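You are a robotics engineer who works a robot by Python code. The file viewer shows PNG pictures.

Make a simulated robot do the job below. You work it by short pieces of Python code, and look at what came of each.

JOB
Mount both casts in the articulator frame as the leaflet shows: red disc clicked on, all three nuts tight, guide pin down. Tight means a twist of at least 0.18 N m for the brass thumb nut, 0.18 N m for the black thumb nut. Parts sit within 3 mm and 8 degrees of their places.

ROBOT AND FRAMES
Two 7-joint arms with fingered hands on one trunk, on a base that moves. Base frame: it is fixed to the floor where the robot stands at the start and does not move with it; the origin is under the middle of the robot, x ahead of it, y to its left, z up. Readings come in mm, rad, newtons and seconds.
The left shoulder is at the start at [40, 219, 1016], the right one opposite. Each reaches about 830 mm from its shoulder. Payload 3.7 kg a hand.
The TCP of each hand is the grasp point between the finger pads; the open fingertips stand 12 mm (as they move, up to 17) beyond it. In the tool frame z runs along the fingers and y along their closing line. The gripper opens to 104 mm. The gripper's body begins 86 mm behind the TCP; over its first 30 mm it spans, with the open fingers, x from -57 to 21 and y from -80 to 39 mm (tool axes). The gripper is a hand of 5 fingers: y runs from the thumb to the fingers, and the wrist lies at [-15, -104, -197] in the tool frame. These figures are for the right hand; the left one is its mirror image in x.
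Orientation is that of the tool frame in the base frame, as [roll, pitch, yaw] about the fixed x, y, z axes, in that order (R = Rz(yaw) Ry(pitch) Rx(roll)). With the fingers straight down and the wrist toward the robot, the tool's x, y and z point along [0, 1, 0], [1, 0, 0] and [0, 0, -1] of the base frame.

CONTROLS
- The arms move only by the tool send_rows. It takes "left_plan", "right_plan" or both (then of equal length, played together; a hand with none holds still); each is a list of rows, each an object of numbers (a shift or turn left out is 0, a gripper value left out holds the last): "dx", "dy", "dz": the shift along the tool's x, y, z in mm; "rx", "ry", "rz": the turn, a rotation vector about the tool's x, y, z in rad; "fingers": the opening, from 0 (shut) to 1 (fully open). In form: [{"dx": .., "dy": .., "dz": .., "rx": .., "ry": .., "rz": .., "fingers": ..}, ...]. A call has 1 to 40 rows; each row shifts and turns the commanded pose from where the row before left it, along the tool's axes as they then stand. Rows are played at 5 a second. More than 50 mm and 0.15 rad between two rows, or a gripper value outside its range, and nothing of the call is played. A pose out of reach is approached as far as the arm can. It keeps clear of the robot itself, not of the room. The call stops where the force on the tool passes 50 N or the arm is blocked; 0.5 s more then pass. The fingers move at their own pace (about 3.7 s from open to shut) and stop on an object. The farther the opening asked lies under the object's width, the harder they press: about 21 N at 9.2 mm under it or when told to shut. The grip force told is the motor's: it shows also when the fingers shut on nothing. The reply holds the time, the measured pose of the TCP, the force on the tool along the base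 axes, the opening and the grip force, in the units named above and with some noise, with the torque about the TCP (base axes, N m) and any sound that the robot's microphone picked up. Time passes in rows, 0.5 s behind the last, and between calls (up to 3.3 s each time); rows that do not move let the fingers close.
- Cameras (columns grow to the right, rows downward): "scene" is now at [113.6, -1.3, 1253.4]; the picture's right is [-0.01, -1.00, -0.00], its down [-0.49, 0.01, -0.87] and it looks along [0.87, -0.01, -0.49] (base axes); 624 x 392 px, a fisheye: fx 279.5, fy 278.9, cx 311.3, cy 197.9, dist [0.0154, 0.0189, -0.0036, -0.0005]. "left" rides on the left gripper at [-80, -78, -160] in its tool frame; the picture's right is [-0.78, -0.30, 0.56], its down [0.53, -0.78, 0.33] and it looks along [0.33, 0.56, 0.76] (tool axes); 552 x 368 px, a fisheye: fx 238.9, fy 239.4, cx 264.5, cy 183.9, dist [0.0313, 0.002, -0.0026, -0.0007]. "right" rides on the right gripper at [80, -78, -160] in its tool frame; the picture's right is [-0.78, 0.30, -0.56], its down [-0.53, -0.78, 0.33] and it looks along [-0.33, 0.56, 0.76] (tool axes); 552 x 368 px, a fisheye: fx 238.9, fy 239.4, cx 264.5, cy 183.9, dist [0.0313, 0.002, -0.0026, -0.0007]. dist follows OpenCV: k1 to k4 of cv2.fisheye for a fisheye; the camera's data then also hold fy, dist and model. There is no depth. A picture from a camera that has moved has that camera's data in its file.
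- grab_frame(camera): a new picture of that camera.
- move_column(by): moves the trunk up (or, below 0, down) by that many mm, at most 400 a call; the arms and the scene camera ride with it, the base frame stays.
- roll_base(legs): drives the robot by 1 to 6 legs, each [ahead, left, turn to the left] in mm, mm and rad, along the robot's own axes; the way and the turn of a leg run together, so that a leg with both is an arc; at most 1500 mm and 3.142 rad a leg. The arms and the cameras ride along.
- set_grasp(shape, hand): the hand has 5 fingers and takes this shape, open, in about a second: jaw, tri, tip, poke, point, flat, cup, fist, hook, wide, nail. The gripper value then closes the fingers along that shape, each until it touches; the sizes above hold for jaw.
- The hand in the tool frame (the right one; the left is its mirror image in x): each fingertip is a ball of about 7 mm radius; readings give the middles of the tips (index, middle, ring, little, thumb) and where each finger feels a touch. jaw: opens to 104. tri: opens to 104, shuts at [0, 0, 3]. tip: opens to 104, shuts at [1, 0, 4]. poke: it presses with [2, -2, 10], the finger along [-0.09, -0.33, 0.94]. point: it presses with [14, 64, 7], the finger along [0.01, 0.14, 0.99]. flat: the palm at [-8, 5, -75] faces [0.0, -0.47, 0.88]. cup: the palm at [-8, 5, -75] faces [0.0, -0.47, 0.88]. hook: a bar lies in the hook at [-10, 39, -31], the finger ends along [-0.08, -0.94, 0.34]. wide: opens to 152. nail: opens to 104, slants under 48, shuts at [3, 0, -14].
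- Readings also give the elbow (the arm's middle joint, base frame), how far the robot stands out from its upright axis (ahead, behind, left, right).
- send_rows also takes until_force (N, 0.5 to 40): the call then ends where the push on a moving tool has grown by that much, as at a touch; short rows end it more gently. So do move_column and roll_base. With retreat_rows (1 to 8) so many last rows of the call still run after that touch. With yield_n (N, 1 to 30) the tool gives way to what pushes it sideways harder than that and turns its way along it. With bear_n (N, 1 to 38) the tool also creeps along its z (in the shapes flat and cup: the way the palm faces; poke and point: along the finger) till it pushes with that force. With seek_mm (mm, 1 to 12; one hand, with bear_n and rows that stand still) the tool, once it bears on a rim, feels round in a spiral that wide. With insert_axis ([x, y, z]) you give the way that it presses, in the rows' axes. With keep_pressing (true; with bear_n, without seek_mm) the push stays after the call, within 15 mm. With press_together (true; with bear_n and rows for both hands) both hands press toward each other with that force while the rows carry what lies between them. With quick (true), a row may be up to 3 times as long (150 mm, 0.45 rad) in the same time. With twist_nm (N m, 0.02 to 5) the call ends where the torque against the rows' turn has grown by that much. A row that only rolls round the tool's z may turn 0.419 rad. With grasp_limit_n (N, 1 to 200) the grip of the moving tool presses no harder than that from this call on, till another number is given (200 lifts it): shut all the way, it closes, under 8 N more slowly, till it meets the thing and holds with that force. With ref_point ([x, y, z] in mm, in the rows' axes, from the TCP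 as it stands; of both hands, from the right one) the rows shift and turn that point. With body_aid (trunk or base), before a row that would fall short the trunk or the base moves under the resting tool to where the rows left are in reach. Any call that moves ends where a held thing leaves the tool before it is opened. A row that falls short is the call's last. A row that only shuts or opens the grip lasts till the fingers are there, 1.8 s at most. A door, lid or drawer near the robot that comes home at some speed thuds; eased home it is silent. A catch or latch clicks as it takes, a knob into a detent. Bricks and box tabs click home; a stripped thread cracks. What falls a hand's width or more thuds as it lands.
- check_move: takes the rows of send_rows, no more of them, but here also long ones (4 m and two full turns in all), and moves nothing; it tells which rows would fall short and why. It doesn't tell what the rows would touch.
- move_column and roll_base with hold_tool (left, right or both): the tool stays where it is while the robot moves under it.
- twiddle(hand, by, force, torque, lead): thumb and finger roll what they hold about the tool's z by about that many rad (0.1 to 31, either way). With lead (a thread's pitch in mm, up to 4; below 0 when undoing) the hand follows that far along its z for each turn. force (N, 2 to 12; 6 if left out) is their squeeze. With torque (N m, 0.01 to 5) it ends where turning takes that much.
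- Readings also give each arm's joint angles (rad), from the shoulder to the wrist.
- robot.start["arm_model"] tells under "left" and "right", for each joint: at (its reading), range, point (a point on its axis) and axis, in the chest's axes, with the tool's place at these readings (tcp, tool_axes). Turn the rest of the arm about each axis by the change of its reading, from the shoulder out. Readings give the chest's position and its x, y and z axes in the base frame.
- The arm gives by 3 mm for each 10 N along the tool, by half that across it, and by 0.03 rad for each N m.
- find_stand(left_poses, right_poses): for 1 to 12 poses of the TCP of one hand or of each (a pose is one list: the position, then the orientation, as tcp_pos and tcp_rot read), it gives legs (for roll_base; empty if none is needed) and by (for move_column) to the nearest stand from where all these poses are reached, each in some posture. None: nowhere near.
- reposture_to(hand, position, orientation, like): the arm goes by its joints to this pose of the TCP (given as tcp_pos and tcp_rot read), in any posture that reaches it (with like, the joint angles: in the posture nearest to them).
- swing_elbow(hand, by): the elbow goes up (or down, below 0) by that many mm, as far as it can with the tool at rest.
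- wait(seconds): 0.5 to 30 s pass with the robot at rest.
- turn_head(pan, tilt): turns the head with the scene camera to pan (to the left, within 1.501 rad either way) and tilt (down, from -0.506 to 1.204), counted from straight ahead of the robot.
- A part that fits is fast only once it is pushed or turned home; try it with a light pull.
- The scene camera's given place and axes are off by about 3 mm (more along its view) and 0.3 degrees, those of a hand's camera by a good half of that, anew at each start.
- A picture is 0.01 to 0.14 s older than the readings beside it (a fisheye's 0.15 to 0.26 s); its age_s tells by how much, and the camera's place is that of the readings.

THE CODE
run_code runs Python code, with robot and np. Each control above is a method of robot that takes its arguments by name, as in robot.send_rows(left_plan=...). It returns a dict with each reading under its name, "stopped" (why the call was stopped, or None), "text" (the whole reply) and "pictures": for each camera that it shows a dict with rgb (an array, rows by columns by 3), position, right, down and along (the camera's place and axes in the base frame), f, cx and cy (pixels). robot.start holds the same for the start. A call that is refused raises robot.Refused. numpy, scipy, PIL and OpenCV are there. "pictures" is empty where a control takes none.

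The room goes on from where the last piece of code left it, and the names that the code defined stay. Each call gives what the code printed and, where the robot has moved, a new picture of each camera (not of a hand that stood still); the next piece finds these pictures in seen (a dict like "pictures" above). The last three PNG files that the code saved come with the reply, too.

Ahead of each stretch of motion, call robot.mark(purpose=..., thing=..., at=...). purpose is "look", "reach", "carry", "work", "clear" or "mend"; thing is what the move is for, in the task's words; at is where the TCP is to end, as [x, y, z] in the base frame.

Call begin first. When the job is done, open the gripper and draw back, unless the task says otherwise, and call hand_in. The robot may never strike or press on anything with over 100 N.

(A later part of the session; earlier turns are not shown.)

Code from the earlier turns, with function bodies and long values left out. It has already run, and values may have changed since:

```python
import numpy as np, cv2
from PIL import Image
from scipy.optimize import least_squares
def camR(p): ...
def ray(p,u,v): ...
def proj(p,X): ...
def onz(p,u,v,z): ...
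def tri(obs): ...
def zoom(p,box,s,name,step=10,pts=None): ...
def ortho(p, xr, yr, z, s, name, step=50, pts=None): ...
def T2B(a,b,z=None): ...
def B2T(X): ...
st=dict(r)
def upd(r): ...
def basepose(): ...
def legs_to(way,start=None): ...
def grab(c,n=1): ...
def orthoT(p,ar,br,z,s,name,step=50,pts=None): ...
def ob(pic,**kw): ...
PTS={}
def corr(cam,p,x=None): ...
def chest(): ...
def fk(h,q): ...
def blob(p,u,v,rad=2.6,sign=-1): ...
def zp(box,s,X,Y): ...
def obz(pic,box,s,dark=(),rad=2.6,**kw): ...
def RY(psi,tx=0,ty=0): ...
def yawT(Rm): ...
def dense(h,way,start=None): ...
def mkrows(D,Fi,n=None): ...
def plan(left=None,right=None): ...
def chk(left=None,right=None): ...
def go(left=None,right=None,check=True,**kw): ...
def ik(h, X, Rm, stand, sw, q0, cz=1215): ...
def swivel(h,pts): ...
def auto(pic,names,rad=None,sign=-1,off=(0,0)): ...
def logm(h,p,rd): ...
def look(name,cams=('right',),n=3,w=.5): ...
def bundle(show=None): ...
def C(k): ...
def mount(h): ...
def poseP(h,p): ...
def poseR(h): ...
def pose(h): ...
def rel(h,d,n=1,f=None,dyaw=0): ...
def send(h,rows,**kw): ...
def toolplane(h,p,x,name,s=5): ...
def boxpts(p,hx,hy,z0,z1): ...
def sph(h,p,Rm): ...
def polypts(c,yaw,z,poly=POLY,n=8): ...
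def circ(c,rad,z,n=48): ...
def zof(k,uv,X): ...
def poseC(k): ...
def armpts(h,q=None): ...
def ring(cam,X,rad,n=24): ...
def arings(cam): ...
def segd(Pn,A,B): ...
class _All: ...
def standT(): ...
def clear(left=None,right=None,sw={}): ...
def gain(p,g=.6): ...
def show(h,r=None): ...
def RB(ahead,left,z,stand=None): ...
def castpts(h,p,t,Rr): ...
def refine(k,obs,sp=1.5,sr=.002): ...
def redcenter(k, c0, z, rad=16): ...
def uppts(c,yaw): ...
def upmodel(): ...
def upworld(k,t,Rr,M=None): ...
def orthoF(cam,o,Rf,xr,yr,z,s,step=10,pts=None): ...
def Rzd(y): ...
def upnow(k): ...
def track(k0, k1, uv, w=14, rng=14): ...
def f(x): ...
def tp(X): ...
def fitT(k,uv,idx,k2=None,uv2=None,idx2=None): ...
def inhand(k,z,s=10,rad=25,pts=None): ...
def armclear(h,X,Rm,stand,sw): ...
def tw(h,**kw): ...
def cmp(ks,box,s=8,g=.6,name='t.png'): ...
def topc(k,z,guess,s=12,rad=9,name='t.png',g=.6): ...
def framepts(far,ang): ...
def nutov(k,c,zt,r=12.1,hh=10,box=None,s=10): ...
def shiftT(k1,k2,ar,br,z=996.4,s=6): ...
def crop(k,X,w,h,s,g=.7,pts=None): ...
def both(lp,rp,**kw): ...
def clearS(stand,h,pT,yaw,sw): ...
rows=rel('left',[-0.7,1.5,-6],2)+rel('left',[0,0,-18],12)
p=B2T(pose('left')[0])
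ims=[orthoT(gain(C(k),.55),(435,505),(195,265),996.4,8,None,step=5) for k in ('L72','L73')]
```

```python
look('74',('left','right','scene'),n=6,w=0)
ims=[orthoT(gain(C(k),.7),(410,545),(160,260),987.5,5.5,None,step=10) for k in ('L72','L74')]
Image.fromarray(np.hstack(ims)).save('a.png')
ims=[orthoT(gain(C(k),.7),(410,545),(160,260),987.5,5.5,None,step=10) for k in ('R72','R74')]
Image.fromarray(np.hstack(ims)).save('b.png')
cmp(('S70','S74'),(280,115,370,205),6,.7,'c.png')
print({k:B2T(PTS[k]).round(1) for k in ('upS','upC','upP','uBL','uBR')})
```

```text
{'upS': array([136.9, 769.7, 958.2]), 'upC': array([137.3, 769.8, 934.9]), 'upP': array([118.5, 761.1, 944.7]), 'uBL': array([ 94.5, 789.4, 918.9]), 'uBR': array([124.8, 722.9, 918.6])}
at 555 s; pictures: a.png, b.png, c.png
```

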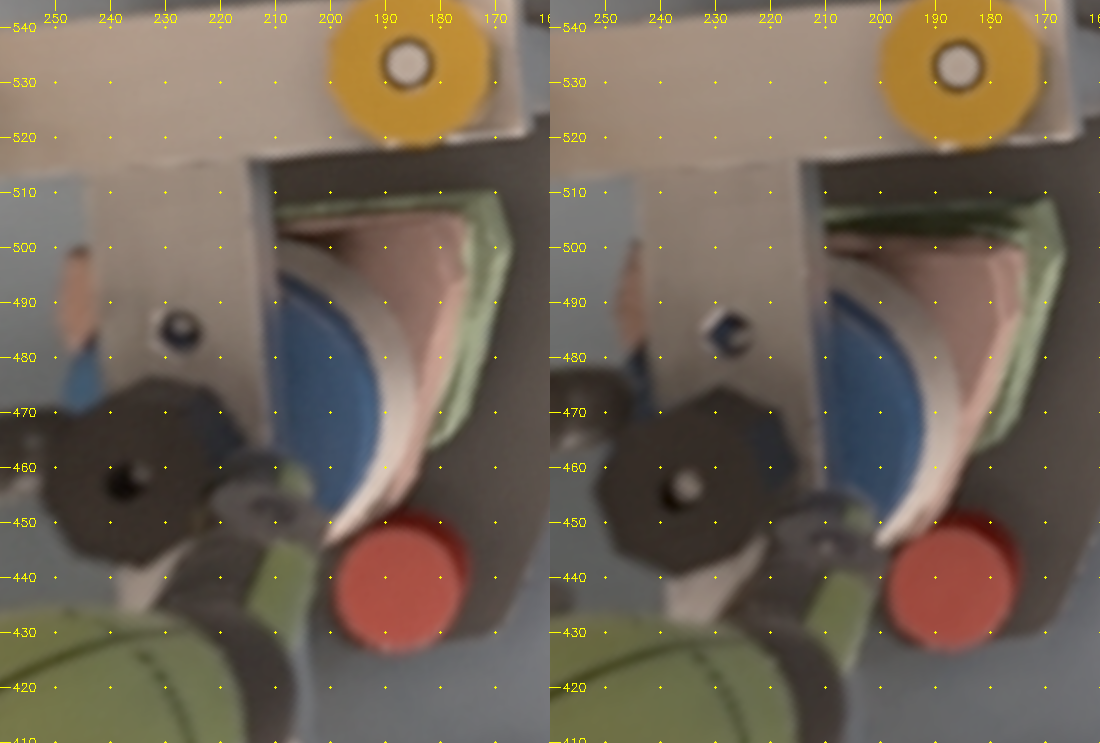

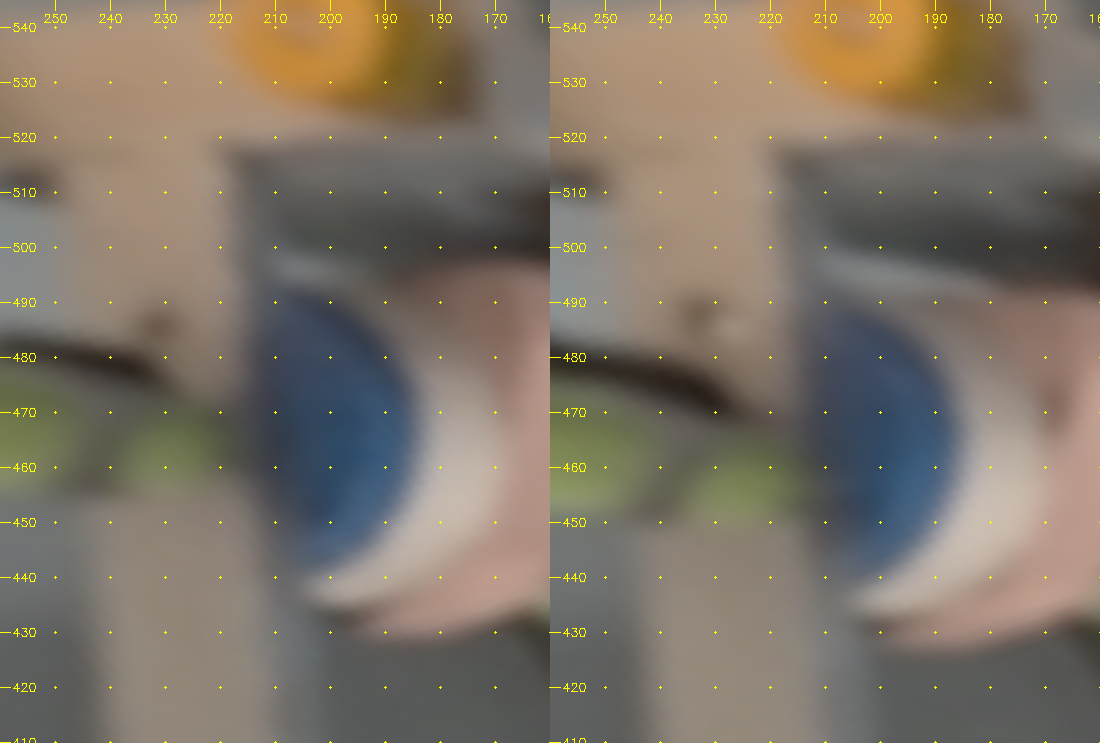

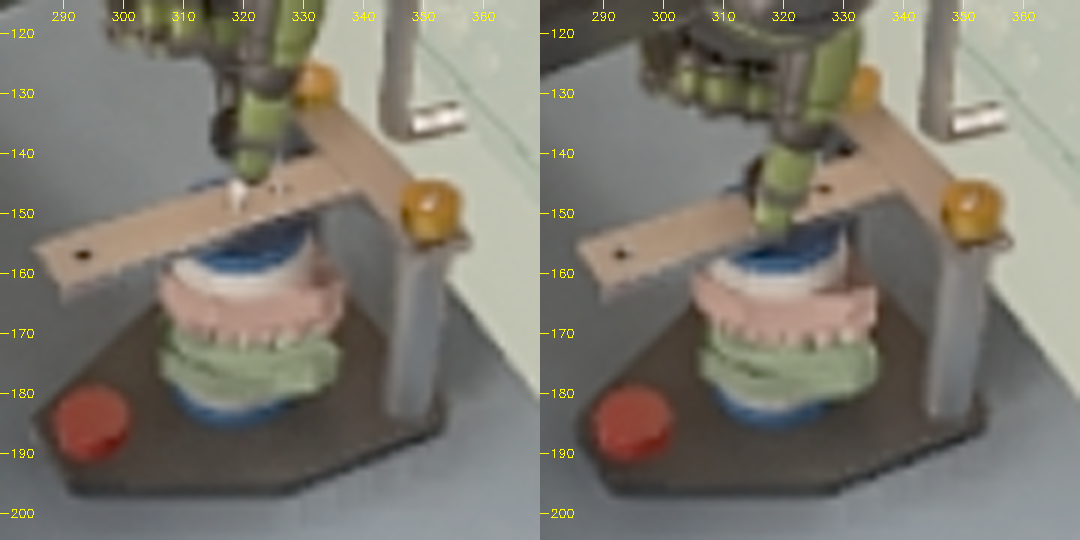

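```python
def edge_angle(k,z,a0,a1,bs,sign,chan=None):
    s=8; im=orthoT(C(k),(a0,a1),(bs[0],bs[1]),z,s,None,step=10000).astype(float)
    g=im@np.array(chan if chan is not None else [.33,.33,.33]); g=cv2.GaussianBlur(g,(0,0),3)
    d=sign*np.gradient(g,axis=0); i=d.argmax(0); a=a1-i/s; b=bs[1]-np.arange(g.shape[1])/s
    w=np.ones(len(a),bool)
    for _ in range(3):
        pf=np.polyfit(b[w],a[w],1); res=a-np.polyval(pf,b); w=abs(res)<max(.3,2*res[w].std())
    return round(float(-np.degrees(np.arctan(pf[0]))),1),round(float(np.polyval(pf,np.mean(bs))),1),round(float(res[w].std()),2)
def castang(k):
    print(k,'T',edge_angle(k,987.5,512,521,(196,211),-1),'T2',edge_angle(k,987.5,536,550,(202,250),1,[1,0,-1]),'pink',edge_angle(k,987.5,498,510,(180,200),1,[1,-1,0]),'green',edge_angle(k,987.5,504,513,(174,207),1,[-1,1.3,0]))
castang('L72'); castang('L74')
r=send('left',rel('left',[-1.6,0.7,0],1)+[dict(fingers=0.0),dict()],grasp_limit_n=22); print(st['left_fingertips'])
r=send('left',rel('left',[1.5,-2.5,0],3)+[dict(),dict()]); print(st['left_fingertips'])
look('75',('left','right'),n=5,w=0); castang('L75')
ims=[orthoT(gain(C(k),.7),(410,545),(160,260),987.5,5.5,None,step=10) for k in ('L74','L75')]
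Image.fromarray(np.hstack(ims)).save('a.png')
```

```text
L72 T (5.9, 517.0, 0.07) T2 (5.3, 543.2, 0.16) pink (3.2, 506.4, 0.15) green (4.3, 509.1, 0.1)
L74 T (5.5, 516.5, 0.08) T2 (4.6, 542.6, 0.14) pink (0.1, 501.8, 0.19) green (2.9, 508.3, 0.17)
left T [ 465.8   221.85 1009.52] read [ 464.84  220.63 1010.7 ] yaw 78.03 tilt [-0.21  0.17] F [-1.37 -1.35 -0.2 ] M [0.04 0.   0.04] open 18.3 grip 20.5 
   q [1.489, 0.037, -1.45, 1.061, 0.831, -1.401, 1.23] elbow [ 140.   54. 1197.]
   stopped: None t 556.7 {'left_mean force': [-0.02, -0.02, 0.06], 'left_touch': [[-1.8, 13.0, 4.4], None, None, None, [-1.0, -12.8, 3.6]], "left joints allow a turn about the tool's z of": [1.571, -0.698], 'stops so far': 1}
[[-3.1, 16.7, 3.9], [8.1, -3.1, -53.3], [25.5, -7.5, -61.0], [36.1, -7.5, -67.1], [0.4, -18.1, 2.7]]
left T [ 467.42  221.46 1009.72] read [ 467.2   221.46 1010.1 ] yaw 77.98 tilt [-0.26  0.34] F [-1.56  3.56 -0.7 ] M [-0.    0.02 -0.07] open 17.9 grip 21.3 
   q [1.489, 0.033, -1.45, 1.066, 0.827, -1.405, 1.236] elbow [ 144.   52. 1193.]
   stopped: None t 557.9 {'left_mean force': [2.02, 3.45, 0.19], 'left_touch': [[0.9, 13.8, 3.4], None, None, None, [0.0, -13.3, 3.6]], "left joints allow a turn about the tool's z of": [1.571, -0.698], 'stops so far': 1}
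[[-0.6, 17.2, 3.7], [7.9, -1.8, -58.9], [25.5, -4.9, -64.7], [36.8, -6.5, -71.2], [1.2, -17.3, 2.2]]
L75 T (4.5, 517.0, 0.11) T2 (5.0, 543.1, 0.13) pink (-1.6, 502.2, 0.17) green (3.1, 508.7, 0.15)
at 558 s; pictures: scene, left, a.png
```

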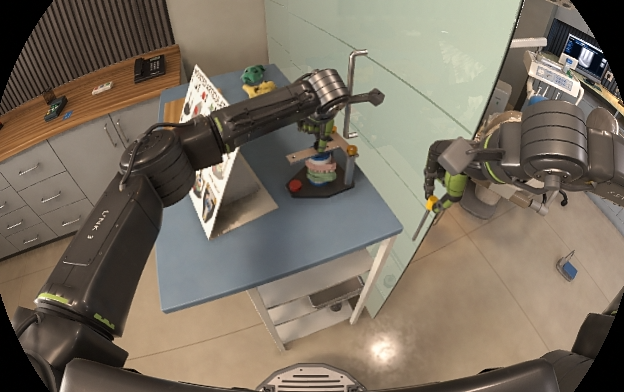

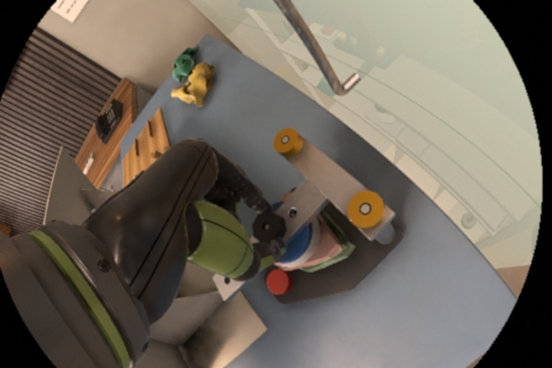

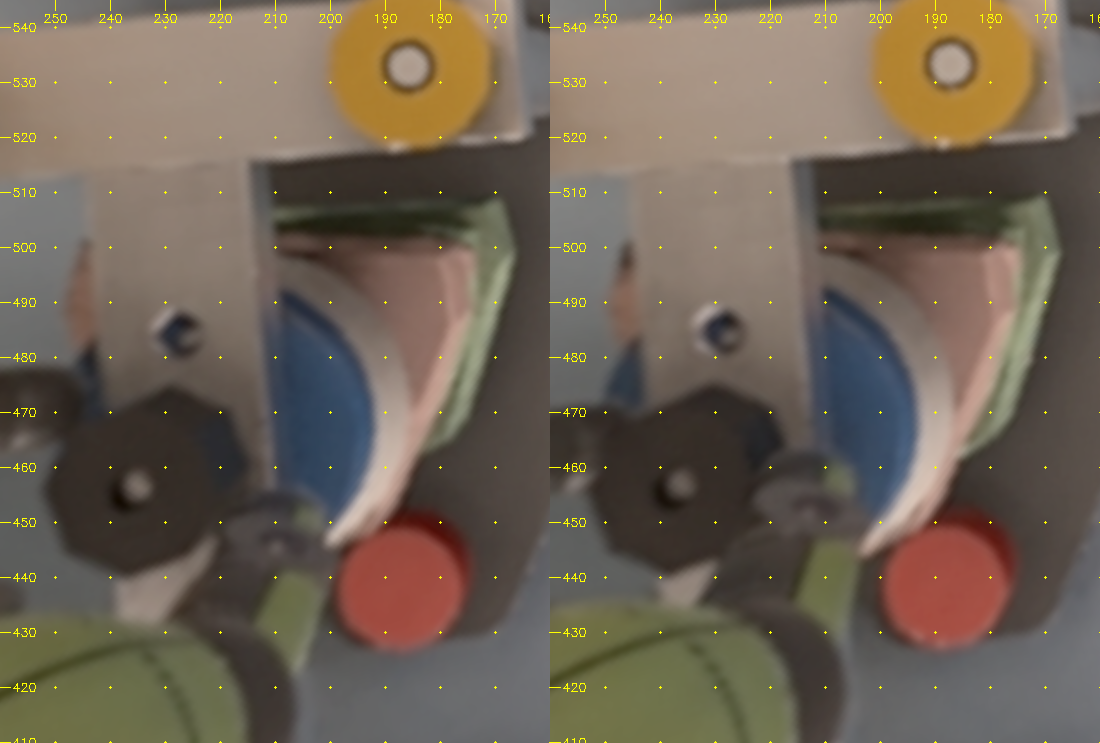

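```python
p=B2T(pose('left')[0]); c=clear(left=[(p,RY(103),60)])
rows=[dict(rz=-0.07)]*5+[dict(),dict()]
t=robot.check_move(left_plan=rows)['text']; print(t)
if c>25 and t.startswith('every'):
    robot.mark(purpose="mend",thing="pink upper cast, straightened under the black thumb nut",at=[float(x) for x in T2B(*p)])
    r=send('left',rows,twist_nm=0.2); print(st['left_fingertips'])
    look('76',('left','right'),n=5,w=0); castang('L76')
    ims=[orthoT(gain(C(k),.7),(410,545),(160,260),987.5,5.5,None,step=10) for k in ('L75','L76')]
    Image.fromarray(np.hstack(ims)).save('a.png')
```

```text
clearance {'left-leaf': (65, 0.1), 'left-glass': (90, 1.0), 'right-leaf': (305, 1.0), 'right-glass': (107, 0.0), 'hh': (117, 0.87)} swivel {'left': 82, 'right': 92}
every row is in reach
left fingertips at the last pose, as now bent (base frame): [[693.0, 28.0, 1007.0], [677.0, 15.0, 1070.0], [661.0, 21.0, 1076.0], [650.0, 25.0, 1082.0], [677.0, -1.0, 1008.0]]
left T [ 465.87  221.06 1009.38] read [ 466.74  221.25 1010.1 ] yaw 98.16 tilt [-0.17  0.18] F [-2.39  4.19  0.5 ] M [ 0.04  0.02 -0.05] open 17.9 grip 20.8 
   q [1.496, -0.11, -1.442, 0.869, 0.777, -1.574, 1.482] elbow [ 179.   33. 1196.]
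   stopped: None t 559.6 {'left_mean force': [0.18, 4.77, -0.56], 'left_touch': [[1.1, 13.7, 4.3], None, None, None, [-2.2, -11.7, 2.9]], "left joints allow a turn about the tool's z of": [1.92, -0.349], 'stops so far': 1}
[[0.0, 17.8, 3.7], [7.9, -1.8, -58.9], [25.5, -4.9, -64.7], [36.8, -6.5, -71.2], [-1.1, -17.0, 2.6]]
L76 T (4.2, 514.4, 0.09) T2 (4.9, 540.6, 0.2) pink (3.7, 505.9, 0.41) green (3.2, 510.2, 1.07)
at 560 s; pictures: scene, left, a.png
```

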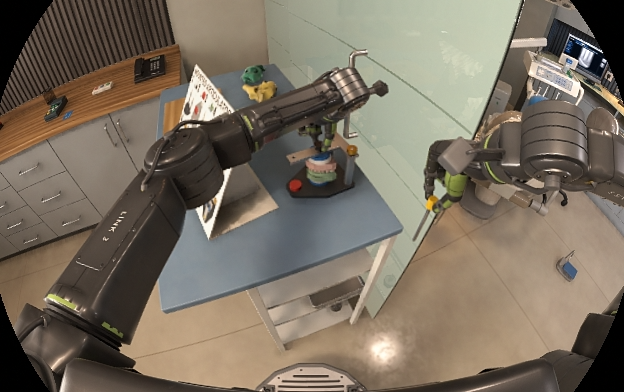

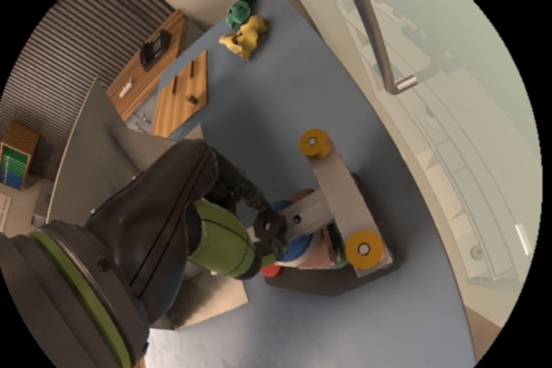

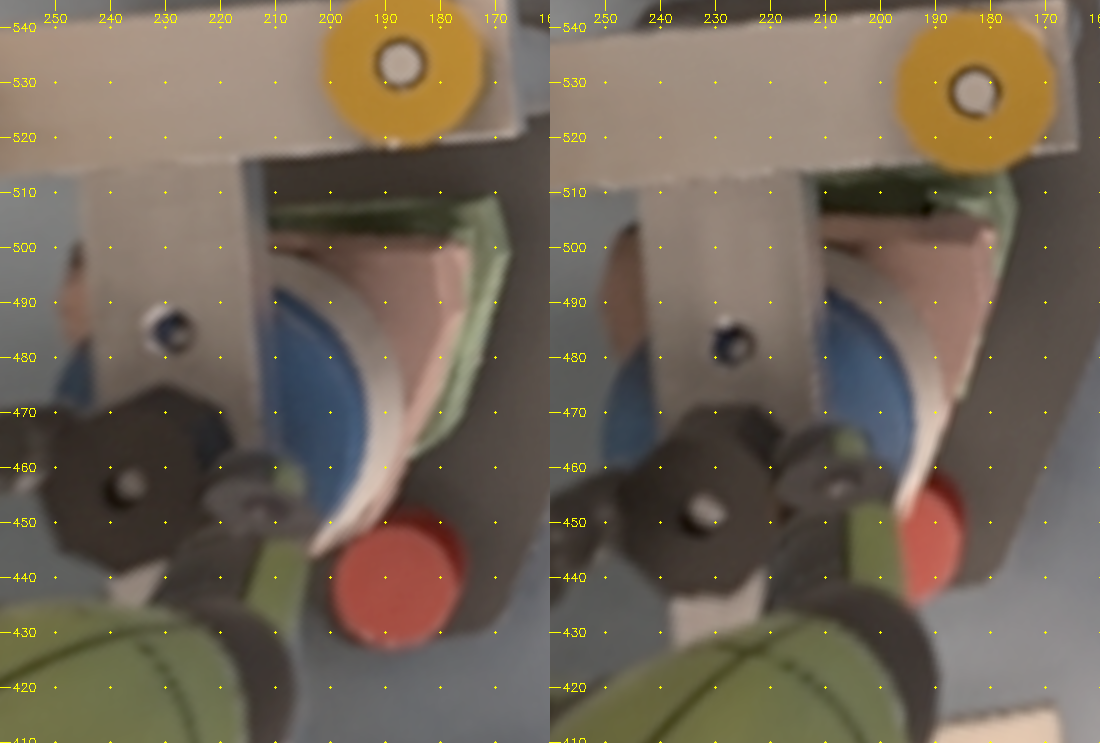

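```python
def rimfit(k,c,r,z,angs,chan,sign,w=3):
    cam=C(k); g=cam['rgb'].astype(np.float32)@np.array(chan,np.float32); P=[]
    for t in np.radians(angs):
        rr=np.arange(r-w,r+w,.1); X=np.array([T2B(c[0]+q*np.cos(t),c[1]+q*np.sin(t),z) for q in rr]); uv=proj(cam,X).astype(np.float32)
        v=cv2.remap(g,uv[None,:,0],uv[None,:,1],cv2.INTER_CUBIC)[0]
        from scipy.ndimage import gaussian_filter1d
        d=sign*gaussian_filter1d(v,4,order=1); q=rr[d.argmax()]; P.append((c[0]+q*np.cos(t),c[1]+q*np.sin(t)))
    return np.array(P)
def cfit(P,r=None):
    x0=np.r_[P.mean(0),20]
    s=least_squares(lambda x:np.r_[np.linalg.norm(P-x[:2],axis=1)-x[2],[] if r is None else [100*(x[2]-r)]],np.r_[466,220,25],loss='soft_l1',f_scale=.3); return s.x
P=rimfit('L76',(466,221),28,988.4,np.r_[np.arange(-115,-35,4),np.arange(62,100,4)],[1,0,-1],1); print(cfit(P))
a=orthoT(gain(C('L76'),.7),(430,545),(165,260),988.4,6,None,step=10,pts=P)
b=orthoT(gain(C('L76'),.7),(430,545),(165,260),996.4,6,None,step=10)
Image.fromarray(np.hstack([a,b])).save('a.png')
orthoT(gain(C('L76'),.7),(490,520),(170,215),987.5,22,'b.png',step=5); print(B2T(C('L76')['position']))
cmp(('R72','R74','R76'),(185,55,245,120),7,.7,'c.png')
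```

```text
[467.53 221.42  28.23]
[ 556.29  154.64 1168.41]
at 560 s; pictures: a.png, b.png, c.png
```

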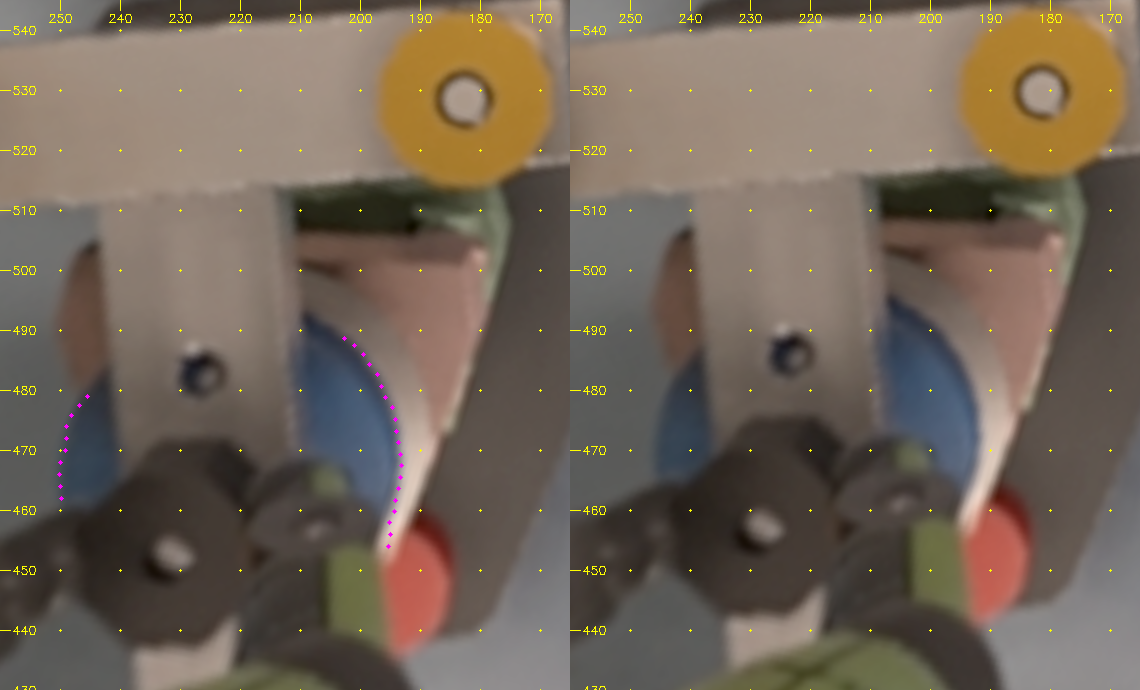

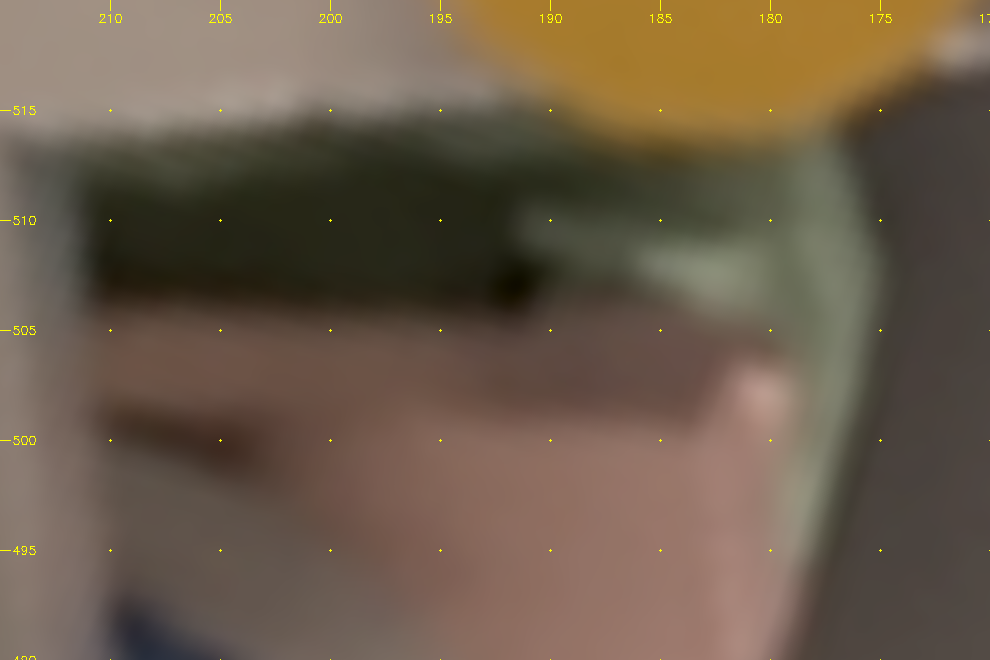

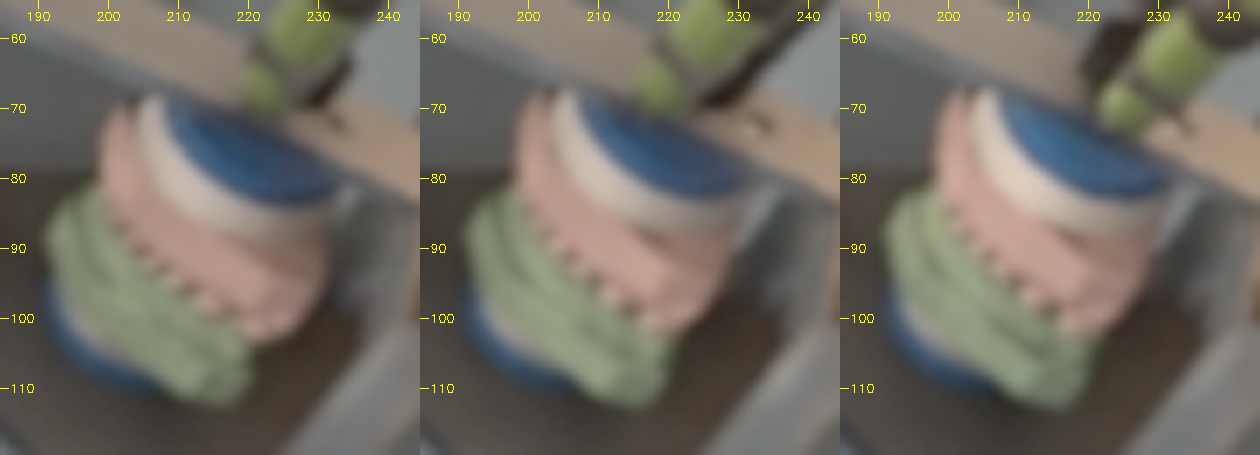

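```python
p=B2T(pose('left')[0]); c=clear(left=[(p,RY(114),60)])
rows=[dict(rz=-0.066,dz=-0.3)]*4+[dict(),dict()]
t=robot.check_move(left_plan=rows)['text']; print(t)
if c>25 and t.startswith('every'):
    r=send('left',rows,twist_nm=0.2); print(st['left_fingertips'])
    look('77',('left','right'),n=5,w=0)
    ims=[orthoT(gain(C(k),.7),(430,545),(165,260),996.4,6,None,step=10) for k in ('L76','L77')]
    Image.fromarray(np.hstack(ims)).save('a.png')
    cmp(('R72','R76','R77'),(185,55,245,120),7,.7,'c.png')
```

```text
clearance {'left-leaf': (83, 0.0), 'left-glass': (81, 0.9), 'right-leaf': (303, 0.0), 'right-glass': (106, 0.0), 'hh': (113, 1.0)} swivel {'left': 81, 'right': 92}
every row is in reach
left fingertips at the last pose, as now bent (base frame): [[689.0, 31.0, 1008.0], [677.0, 13.0, 1071.0], [660.0, 14.0, 1077.0], [648.0, 16.0, 1083.0], [683.0, -3.0, 1009.0]]
left T [ 466.86  221.66 1009.54] read [ 467.23  221.6  1010.2 ] yaw 112.97 tilt [0.05 0.08] F [-1.8   2.52 -1.2 ] M [ 0.04  0.   -0.03] open 17.9 grip 21.3 
   q [1.508, -0.258, -1.424, 0.602, 0.756, -1.648, 1.606] elbow [ 218.    2. 1202.]
   stopped: None t 560.9 {'left_mean force': [-0.49, 3.37, -0.44], 'left_touch': [[0.8, 14.2, 3.9], None, None, None, [-0.2, -12.1, 3.0]], "left joints allow a turn about the tool's z of": [2.094, 0.0], 'stops so far': 1}
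[[0.0, 17.8, 3.7], [7.9, -1.8, -58.9], [25.5, -4.9, -64.7], [36.8, -6.5, -71.2], [-1.1, -17.0, 2.6]]
at 561 s; pictures: scene, left, a.png, c.png
```

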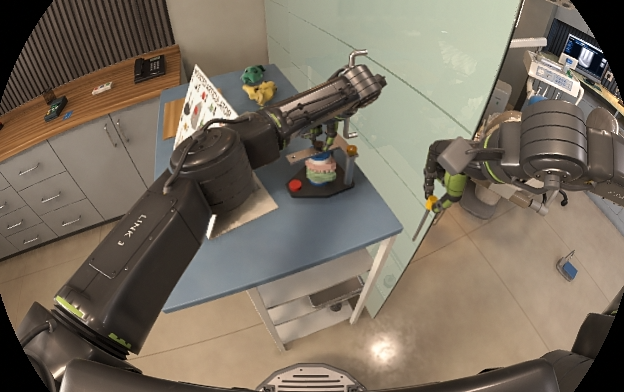

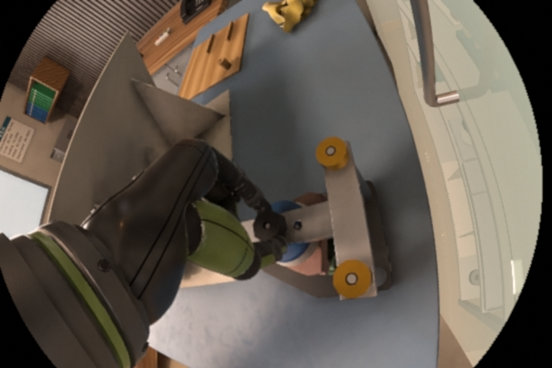

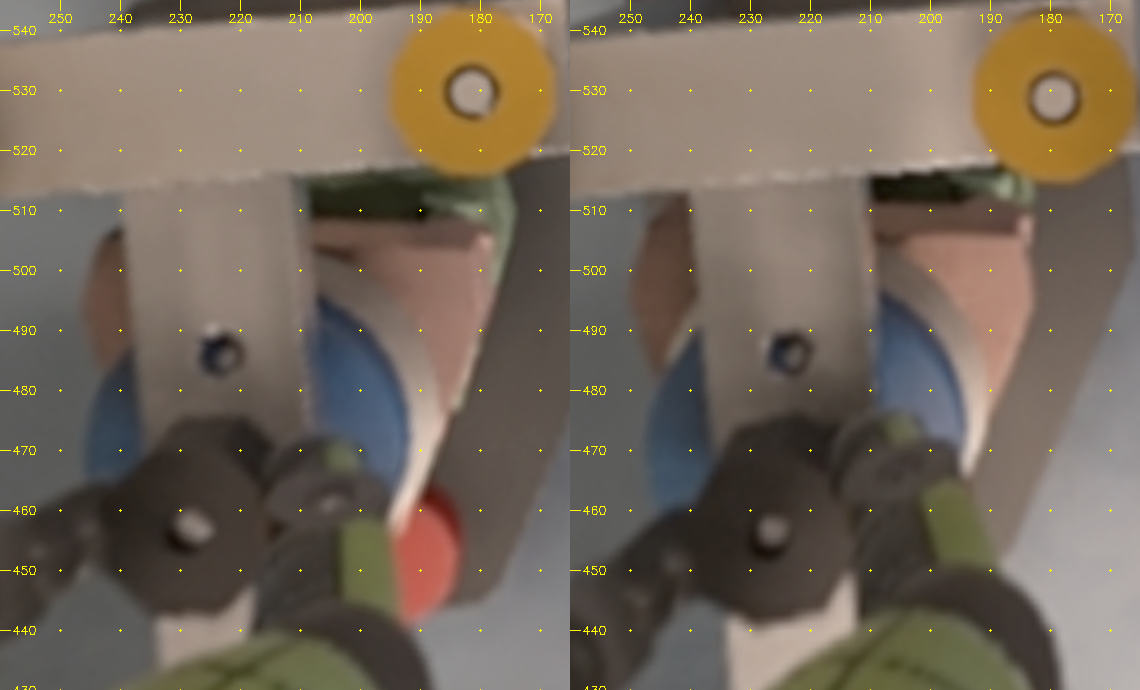

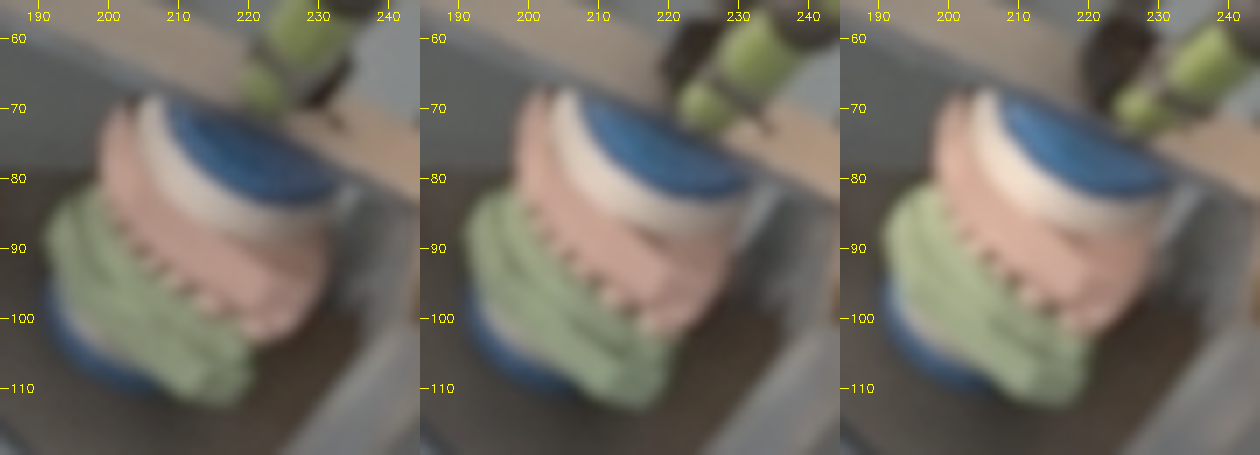

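```python
p=B2T(pose('left')[0]); c=clear(left=[(p,RY(38),60)])
rows=rel('left',[-0.3,-0.8,0],1,dyaw=-5)+[dict(rz=0.1)]*5+[dict(rz=0.04)]*18
t=robot.check_move(left_plan=rows)['text']; print(t)
if c>25 and t.startswith('every'):
    robot.mark(purpose="work",thing="black thumb nut",at=[float(x) for x in T2B(*p)])
    r=send('left',rows,twist_nm=0.27); print(st['left_fingertips'])
    look('78',('left','right','scene'),n=5,w=0)
    ims=[orthoT(gain(C(k),.7),(430,545),(165,260),996.4,6,None,step=10) for k in ('L74','L78')]
    Image.fromarray(np.hstack(ims)).save('a.png')
    cmp(('R72','R77','R78'),(185,55,245,120),7,.7,'c.png')
```

```text
clearance {'left-leaf': (31, 0.97), 'left-glass': (81, 0.03), 'right-leaf': (303, 0.0), 'right-glass': (106, 0.0), 'hh': (113, 0.0)} swivel {'left': 80, 'right': 92}
every row is in reach
left fingertips at the last pose, as now bent (base frame): [[703.0, 14.0, 1008.0], [682.0, 21.0, 1071.0], [679.0, 38.0, 1077.0], [677.0, 50.0, 1083.0], [668.0, 11.0, 1009.0]]
left T [ 466.89  220.06 1010.91] read [ 466.68  218.75 1011.9 ] yaw 38.96 tilt [0.09 0.09] F [-2.33  1.53 -0.8 ] M [0.03 0.04 0.25] open 18.6 grip 20.8 
   q [1.447, 0.178, -1.365, 1.115, 1.101, -1.093, 0.469] elbow [  98.   65. 1180.]
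   stopped: None t 568.4 {'left_touch': [[0.2, 13.3, 3.9], None, None, None, [-0.5, -11.8, 3.6]], "left joints allow a turn about the tool's z of": [0.873, -1.396], 'stops so far': 1}
[[-0.1, 17.4, 3.7], [7.9, -1.8, -58.9], [25.5, -4.9, -64.7], [36.8, -6.5, -71.2], [-1.1, -17.0, 2.6]]
at 568 s; pictures: scene, left, a.png, c.png
```

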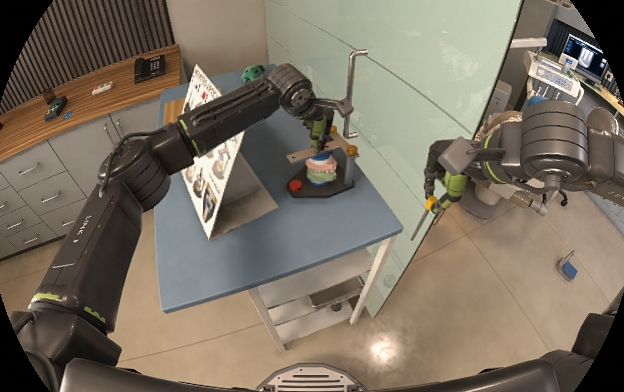

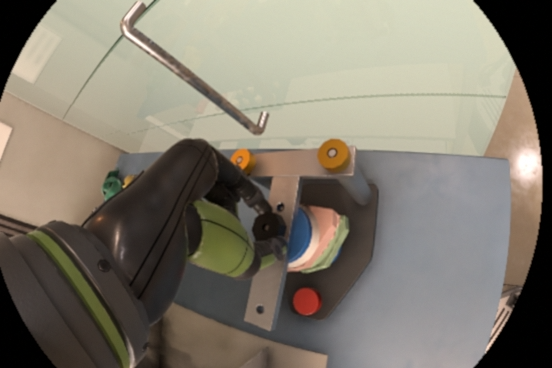

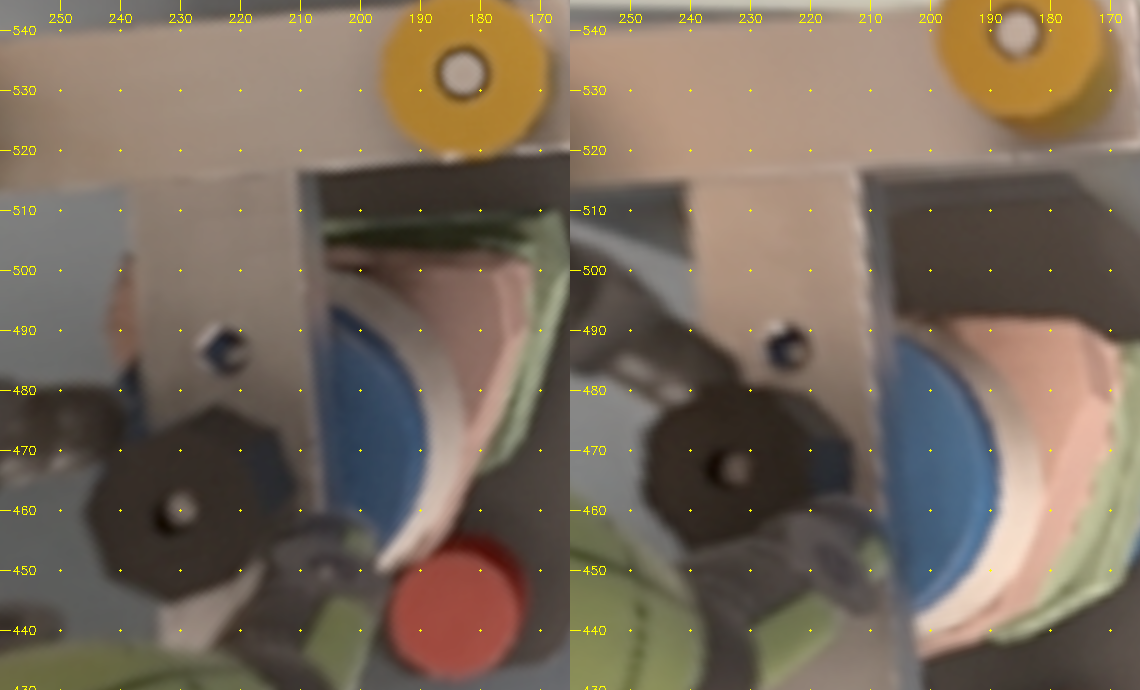

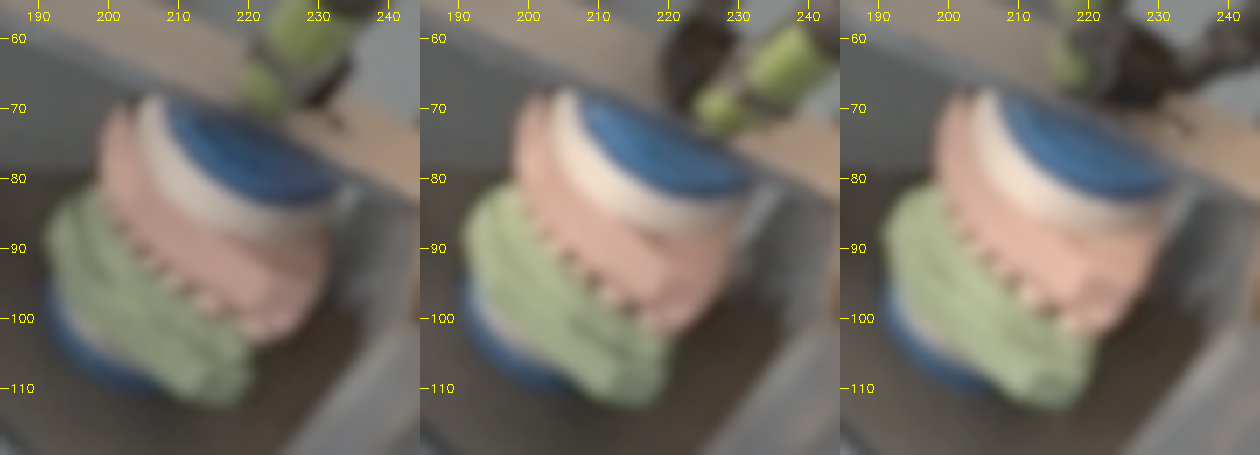

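```python
def efit(k,z,P0,P1,sign,chan=(.33,.33,.33),w=2.5,n=30):
    from scipy.ndimage import gaussian_filter1d
    cam=C(k); g=cam['rgb'].astype(np.float32)@np.array(chan,np.float32); P0=np.array(P0,float); P1=np.array(P1,float); d=(P1-P0)/np.linalg.norm(P1-P0); nn=np.array([d[1],-d[0]]); 
    if nn[0]<0: nn=-nn
    out=[]
    for t in np.linspace(0,1,n):
        c=P0+(P1-P0)*t; rr=np.arange(-w,w,.05); X=np.array([T2B(*(c+q*nn),z) for q in rr]); uv=proj(cam,X).astype(np.float32)
        from scipy.ndimage import map_coordinates
        v=map_coordinates(g,[uv[:,1],uv[:,0]],order=3); dd=sign*gaussian_filter1d(v,8,order=1); out.append(c+rr[dd.argmax()]*nn)
    return np.array(out)
def ang(P):
    s=least_squares(lambda x:P[:,0]-x[0]-x[1]*(P[:,1]-P[:,1].mean()),[P[:,0].mean(),0],loss='soft_l1',f_scale=.15); return round(float(-np.degrees(np.arctan(s.x[1]))),2),round(float(s.fun.std()),2)
A=efit('L78',996.4,(492.1,177),(492.6,198),-1); B=efit('L78',996.4,(540.5,255),(544.5,203),-1,(1,0,-1),w=3); 
print('L78 pink',ang(A),'T back',ang(B))
A2=efit('L77',996.4,(506.3,188),(506.4,202),-1); B2=efit('L77',996.4,(538.5,250),(543,195),-1,(1,0,-1),w=3)
print('L77 pink',ang(A2),'T back',ang(B2))
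A3=efit('R54',996.4,(492,197),(491.5,205),-1,(1,0,-1)); A4=efit('R54',996.4,(488.3,242),(487.3,257),-1,(1,0,-1)); print('R54 pink (before)',ang(np.vstack([A3,A4])))
a=orthoT(gain(C('L77'),.45),(475,550),(165,290),996.4,9,None,step=10,pts=np.vstack([A2,B2])[::3])
b=orthoT(gain(C('L78'),.6),(475,550),(165,290),996.4,9,None,step=10,pts=np.vstack([A,B])[::3])
Image.fromarray(np.vstack([a,b])).save('a.png')
```

```text
L78 pink (-1.32, 0.25) T back (3.54, 0.25)
L77 pink (-0.74, 0.1) T back (4.07, 0.31)
R54 pink (before) (4.95, 0.48)
at 568 s; pictures: a.png
```

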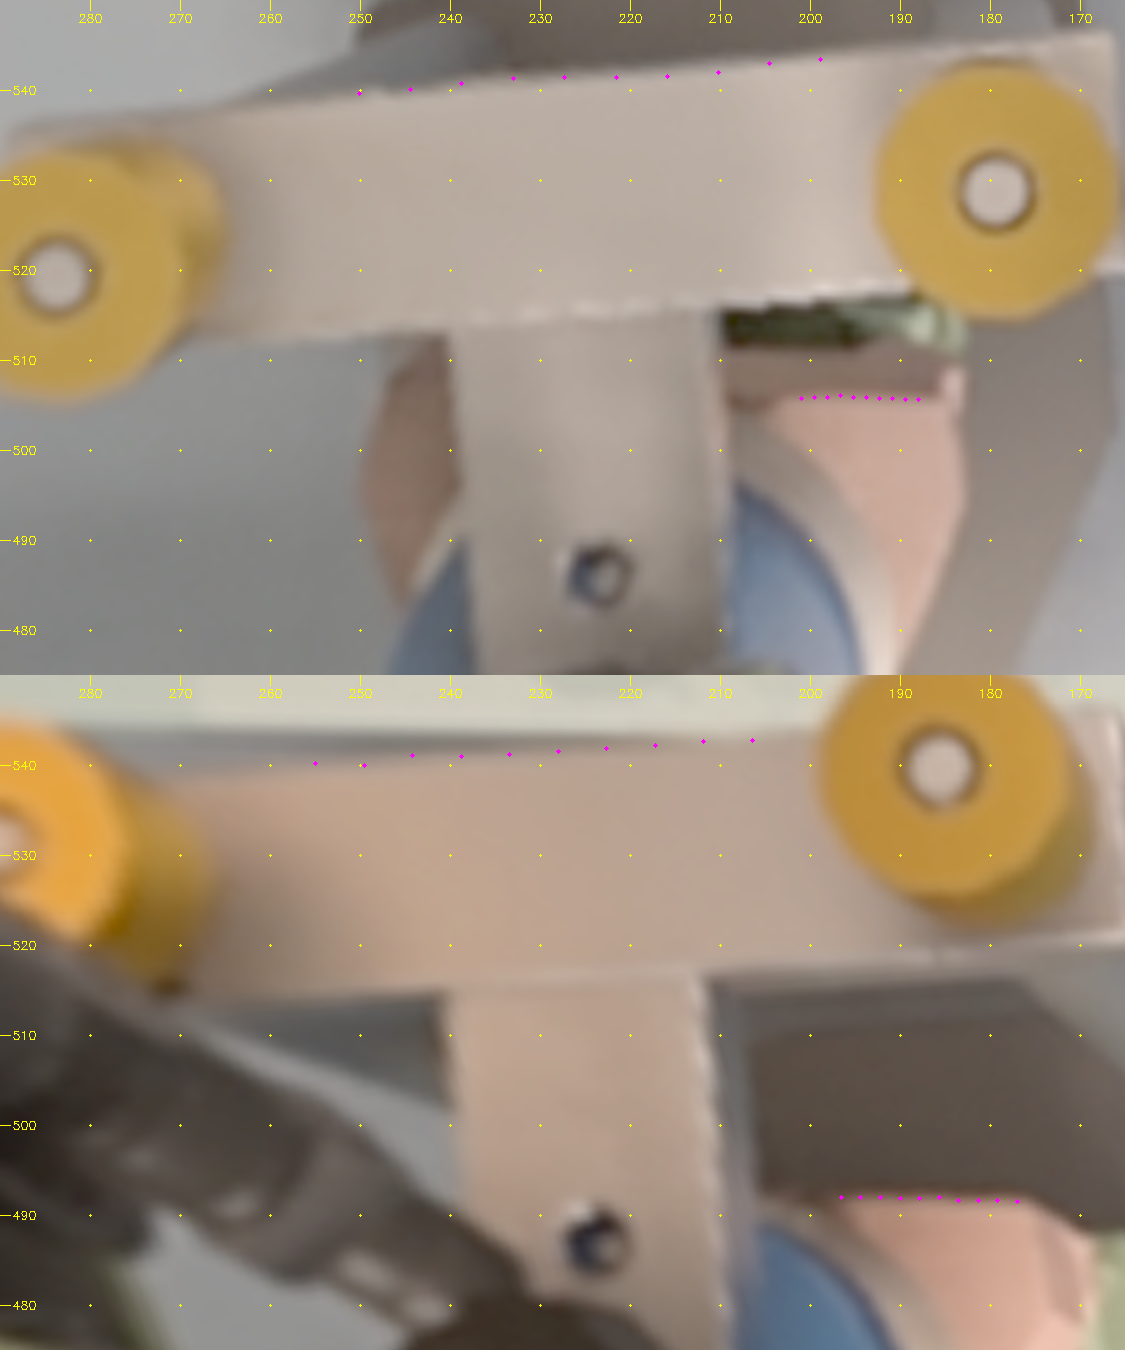

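```python
def ecc(k1,k2,ar,br,z,poly,chan,s=6,init=(0,0,0)):
    A=[(orthoT(C(k),ar,br,z,s,None,step=10000).astype(np.float32)@np.array(chan,np.float32)) for k in (k1,k2)]
    from scipy.ndimage import map_coordinates,gaussian_filter
    m=np.zeros(A[0].shape,np.uint8); cv2.fillPoly(m,[np.array([[(br[1]-b)*s,(ar[1]-a)*s] for a,b in poly],np.int32)],1)
    I,J=np.nonzero(m); I=I[::3];J=J[::3]; a=ar[1]-I/s; b=br[1]-J/s; x=np.array(init,float); c0=(467,221)
    for sg in (8,3):
        G=[gaussian_filter(q,sg)-gaussian_filter(q,sg*3) for q in A]
        def f(x):
            c,s_=np.cos(np.radians(x[2])),np.sin(np.radians(x[2])); a2=c0[0]+c*(a-c0[0])-s_*(b-c0[1])+x[0]; b2=c0[1]+s_*(a-c0[0])+c*(b-c0[1])+x[1]
            v=map_coordinates(G[1],[(ar[1]-a2)*s,(br[1]-b2)*s],order=1).astype(float); u=G[0][I,J].astype(float)
            return v/v.std()-u/u.std()
        o=least_squares(f,x,diff_step=None,jac='3-point',x_scale=1,loss='soft_l1',f_scale=.5) if False else __import__('scipy.optimize').optimize.minimize(lambda x:np.mean(np.sqrt(.25+f(x)**2)),x,method='Nelder-Mead',options=dict(initial_simplex=x+np.vstack([np.zeros(3),np.eye(3)]),xatol=.02,fatol=1e-6)); x=o.x
    return x.round(2),round(o.fun,3)
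z=968
a=orthoT(gain(C('L72'),.6),(420,525),(165,235),z,8,None,step=10); b=orthoT(gain(C('L74'),.6),(420,525),(165,235),z,8,None,step=10)
Image.fromarray(np.hstack([a,b])).save('a.png')
poly=[(505,207),(506,180),(487,179),(453,191),(453,198),(480,190),(497,200)]
for k1 in ('L70','L71','L72'):
  for k2 in ('L74','L75'):
    print(k1,k2,ecc(k1,k2,(410,535),(150,245),z,poly,(1,-1,0),init=(-1,0,-6)))
```

```text
L70 L74 (array([-1.42,  0.08, -6.11]), np.float64(0.57))
L70 L75 (array([-0.9 ,  1.25, -6.22]), np.float64(0.567))
L71 L74 (array([-2.16,  1.37, -5.93]), np.float64(0.597))
L71 L75 (array([-1.67,  2.55, -5.99]), np.float64(0.595))
L72 L74 (array([-2.41,  1.4 , -5.61]), np.float64(0.606))
L72 L75 (array([-1.96,  2.58, -5.65]), np.float64(0.606))
at 568 s; pictures: a.png
```

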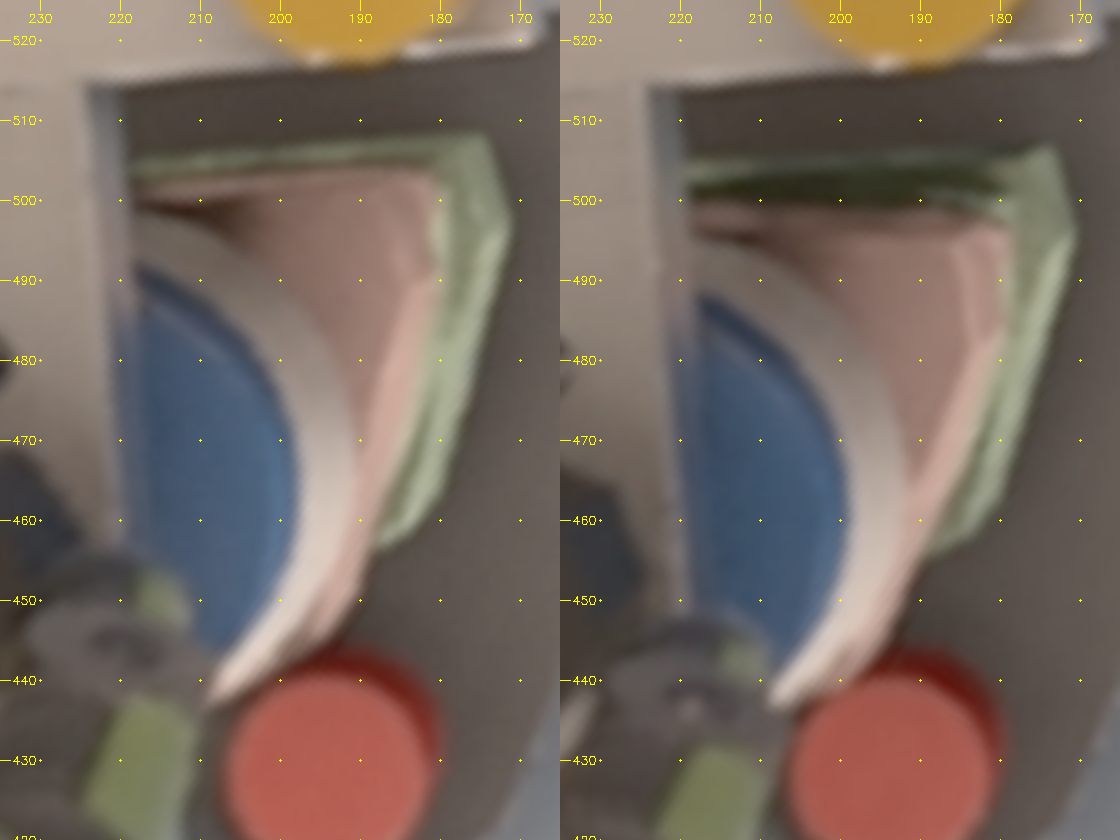

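```python
M=[]
for i in range(4):
    upd(robot.wait(seconds=0.5)); M.append(st['left_torque'])
print(np.array(M),np.mean(M,0), st['left_mean force'])
```

```text
[[ 0.05 -0.03  0.3 ]
 [ 0.01 -0.01  0.29]
 [ 0.05  0.    0.31]
 [ 0.02 -0.01  0.31]] [ 0.03 -0.01  0.3 ] [-0.06, 2.35, -1.58]
at 570 s; pictures: scene
```

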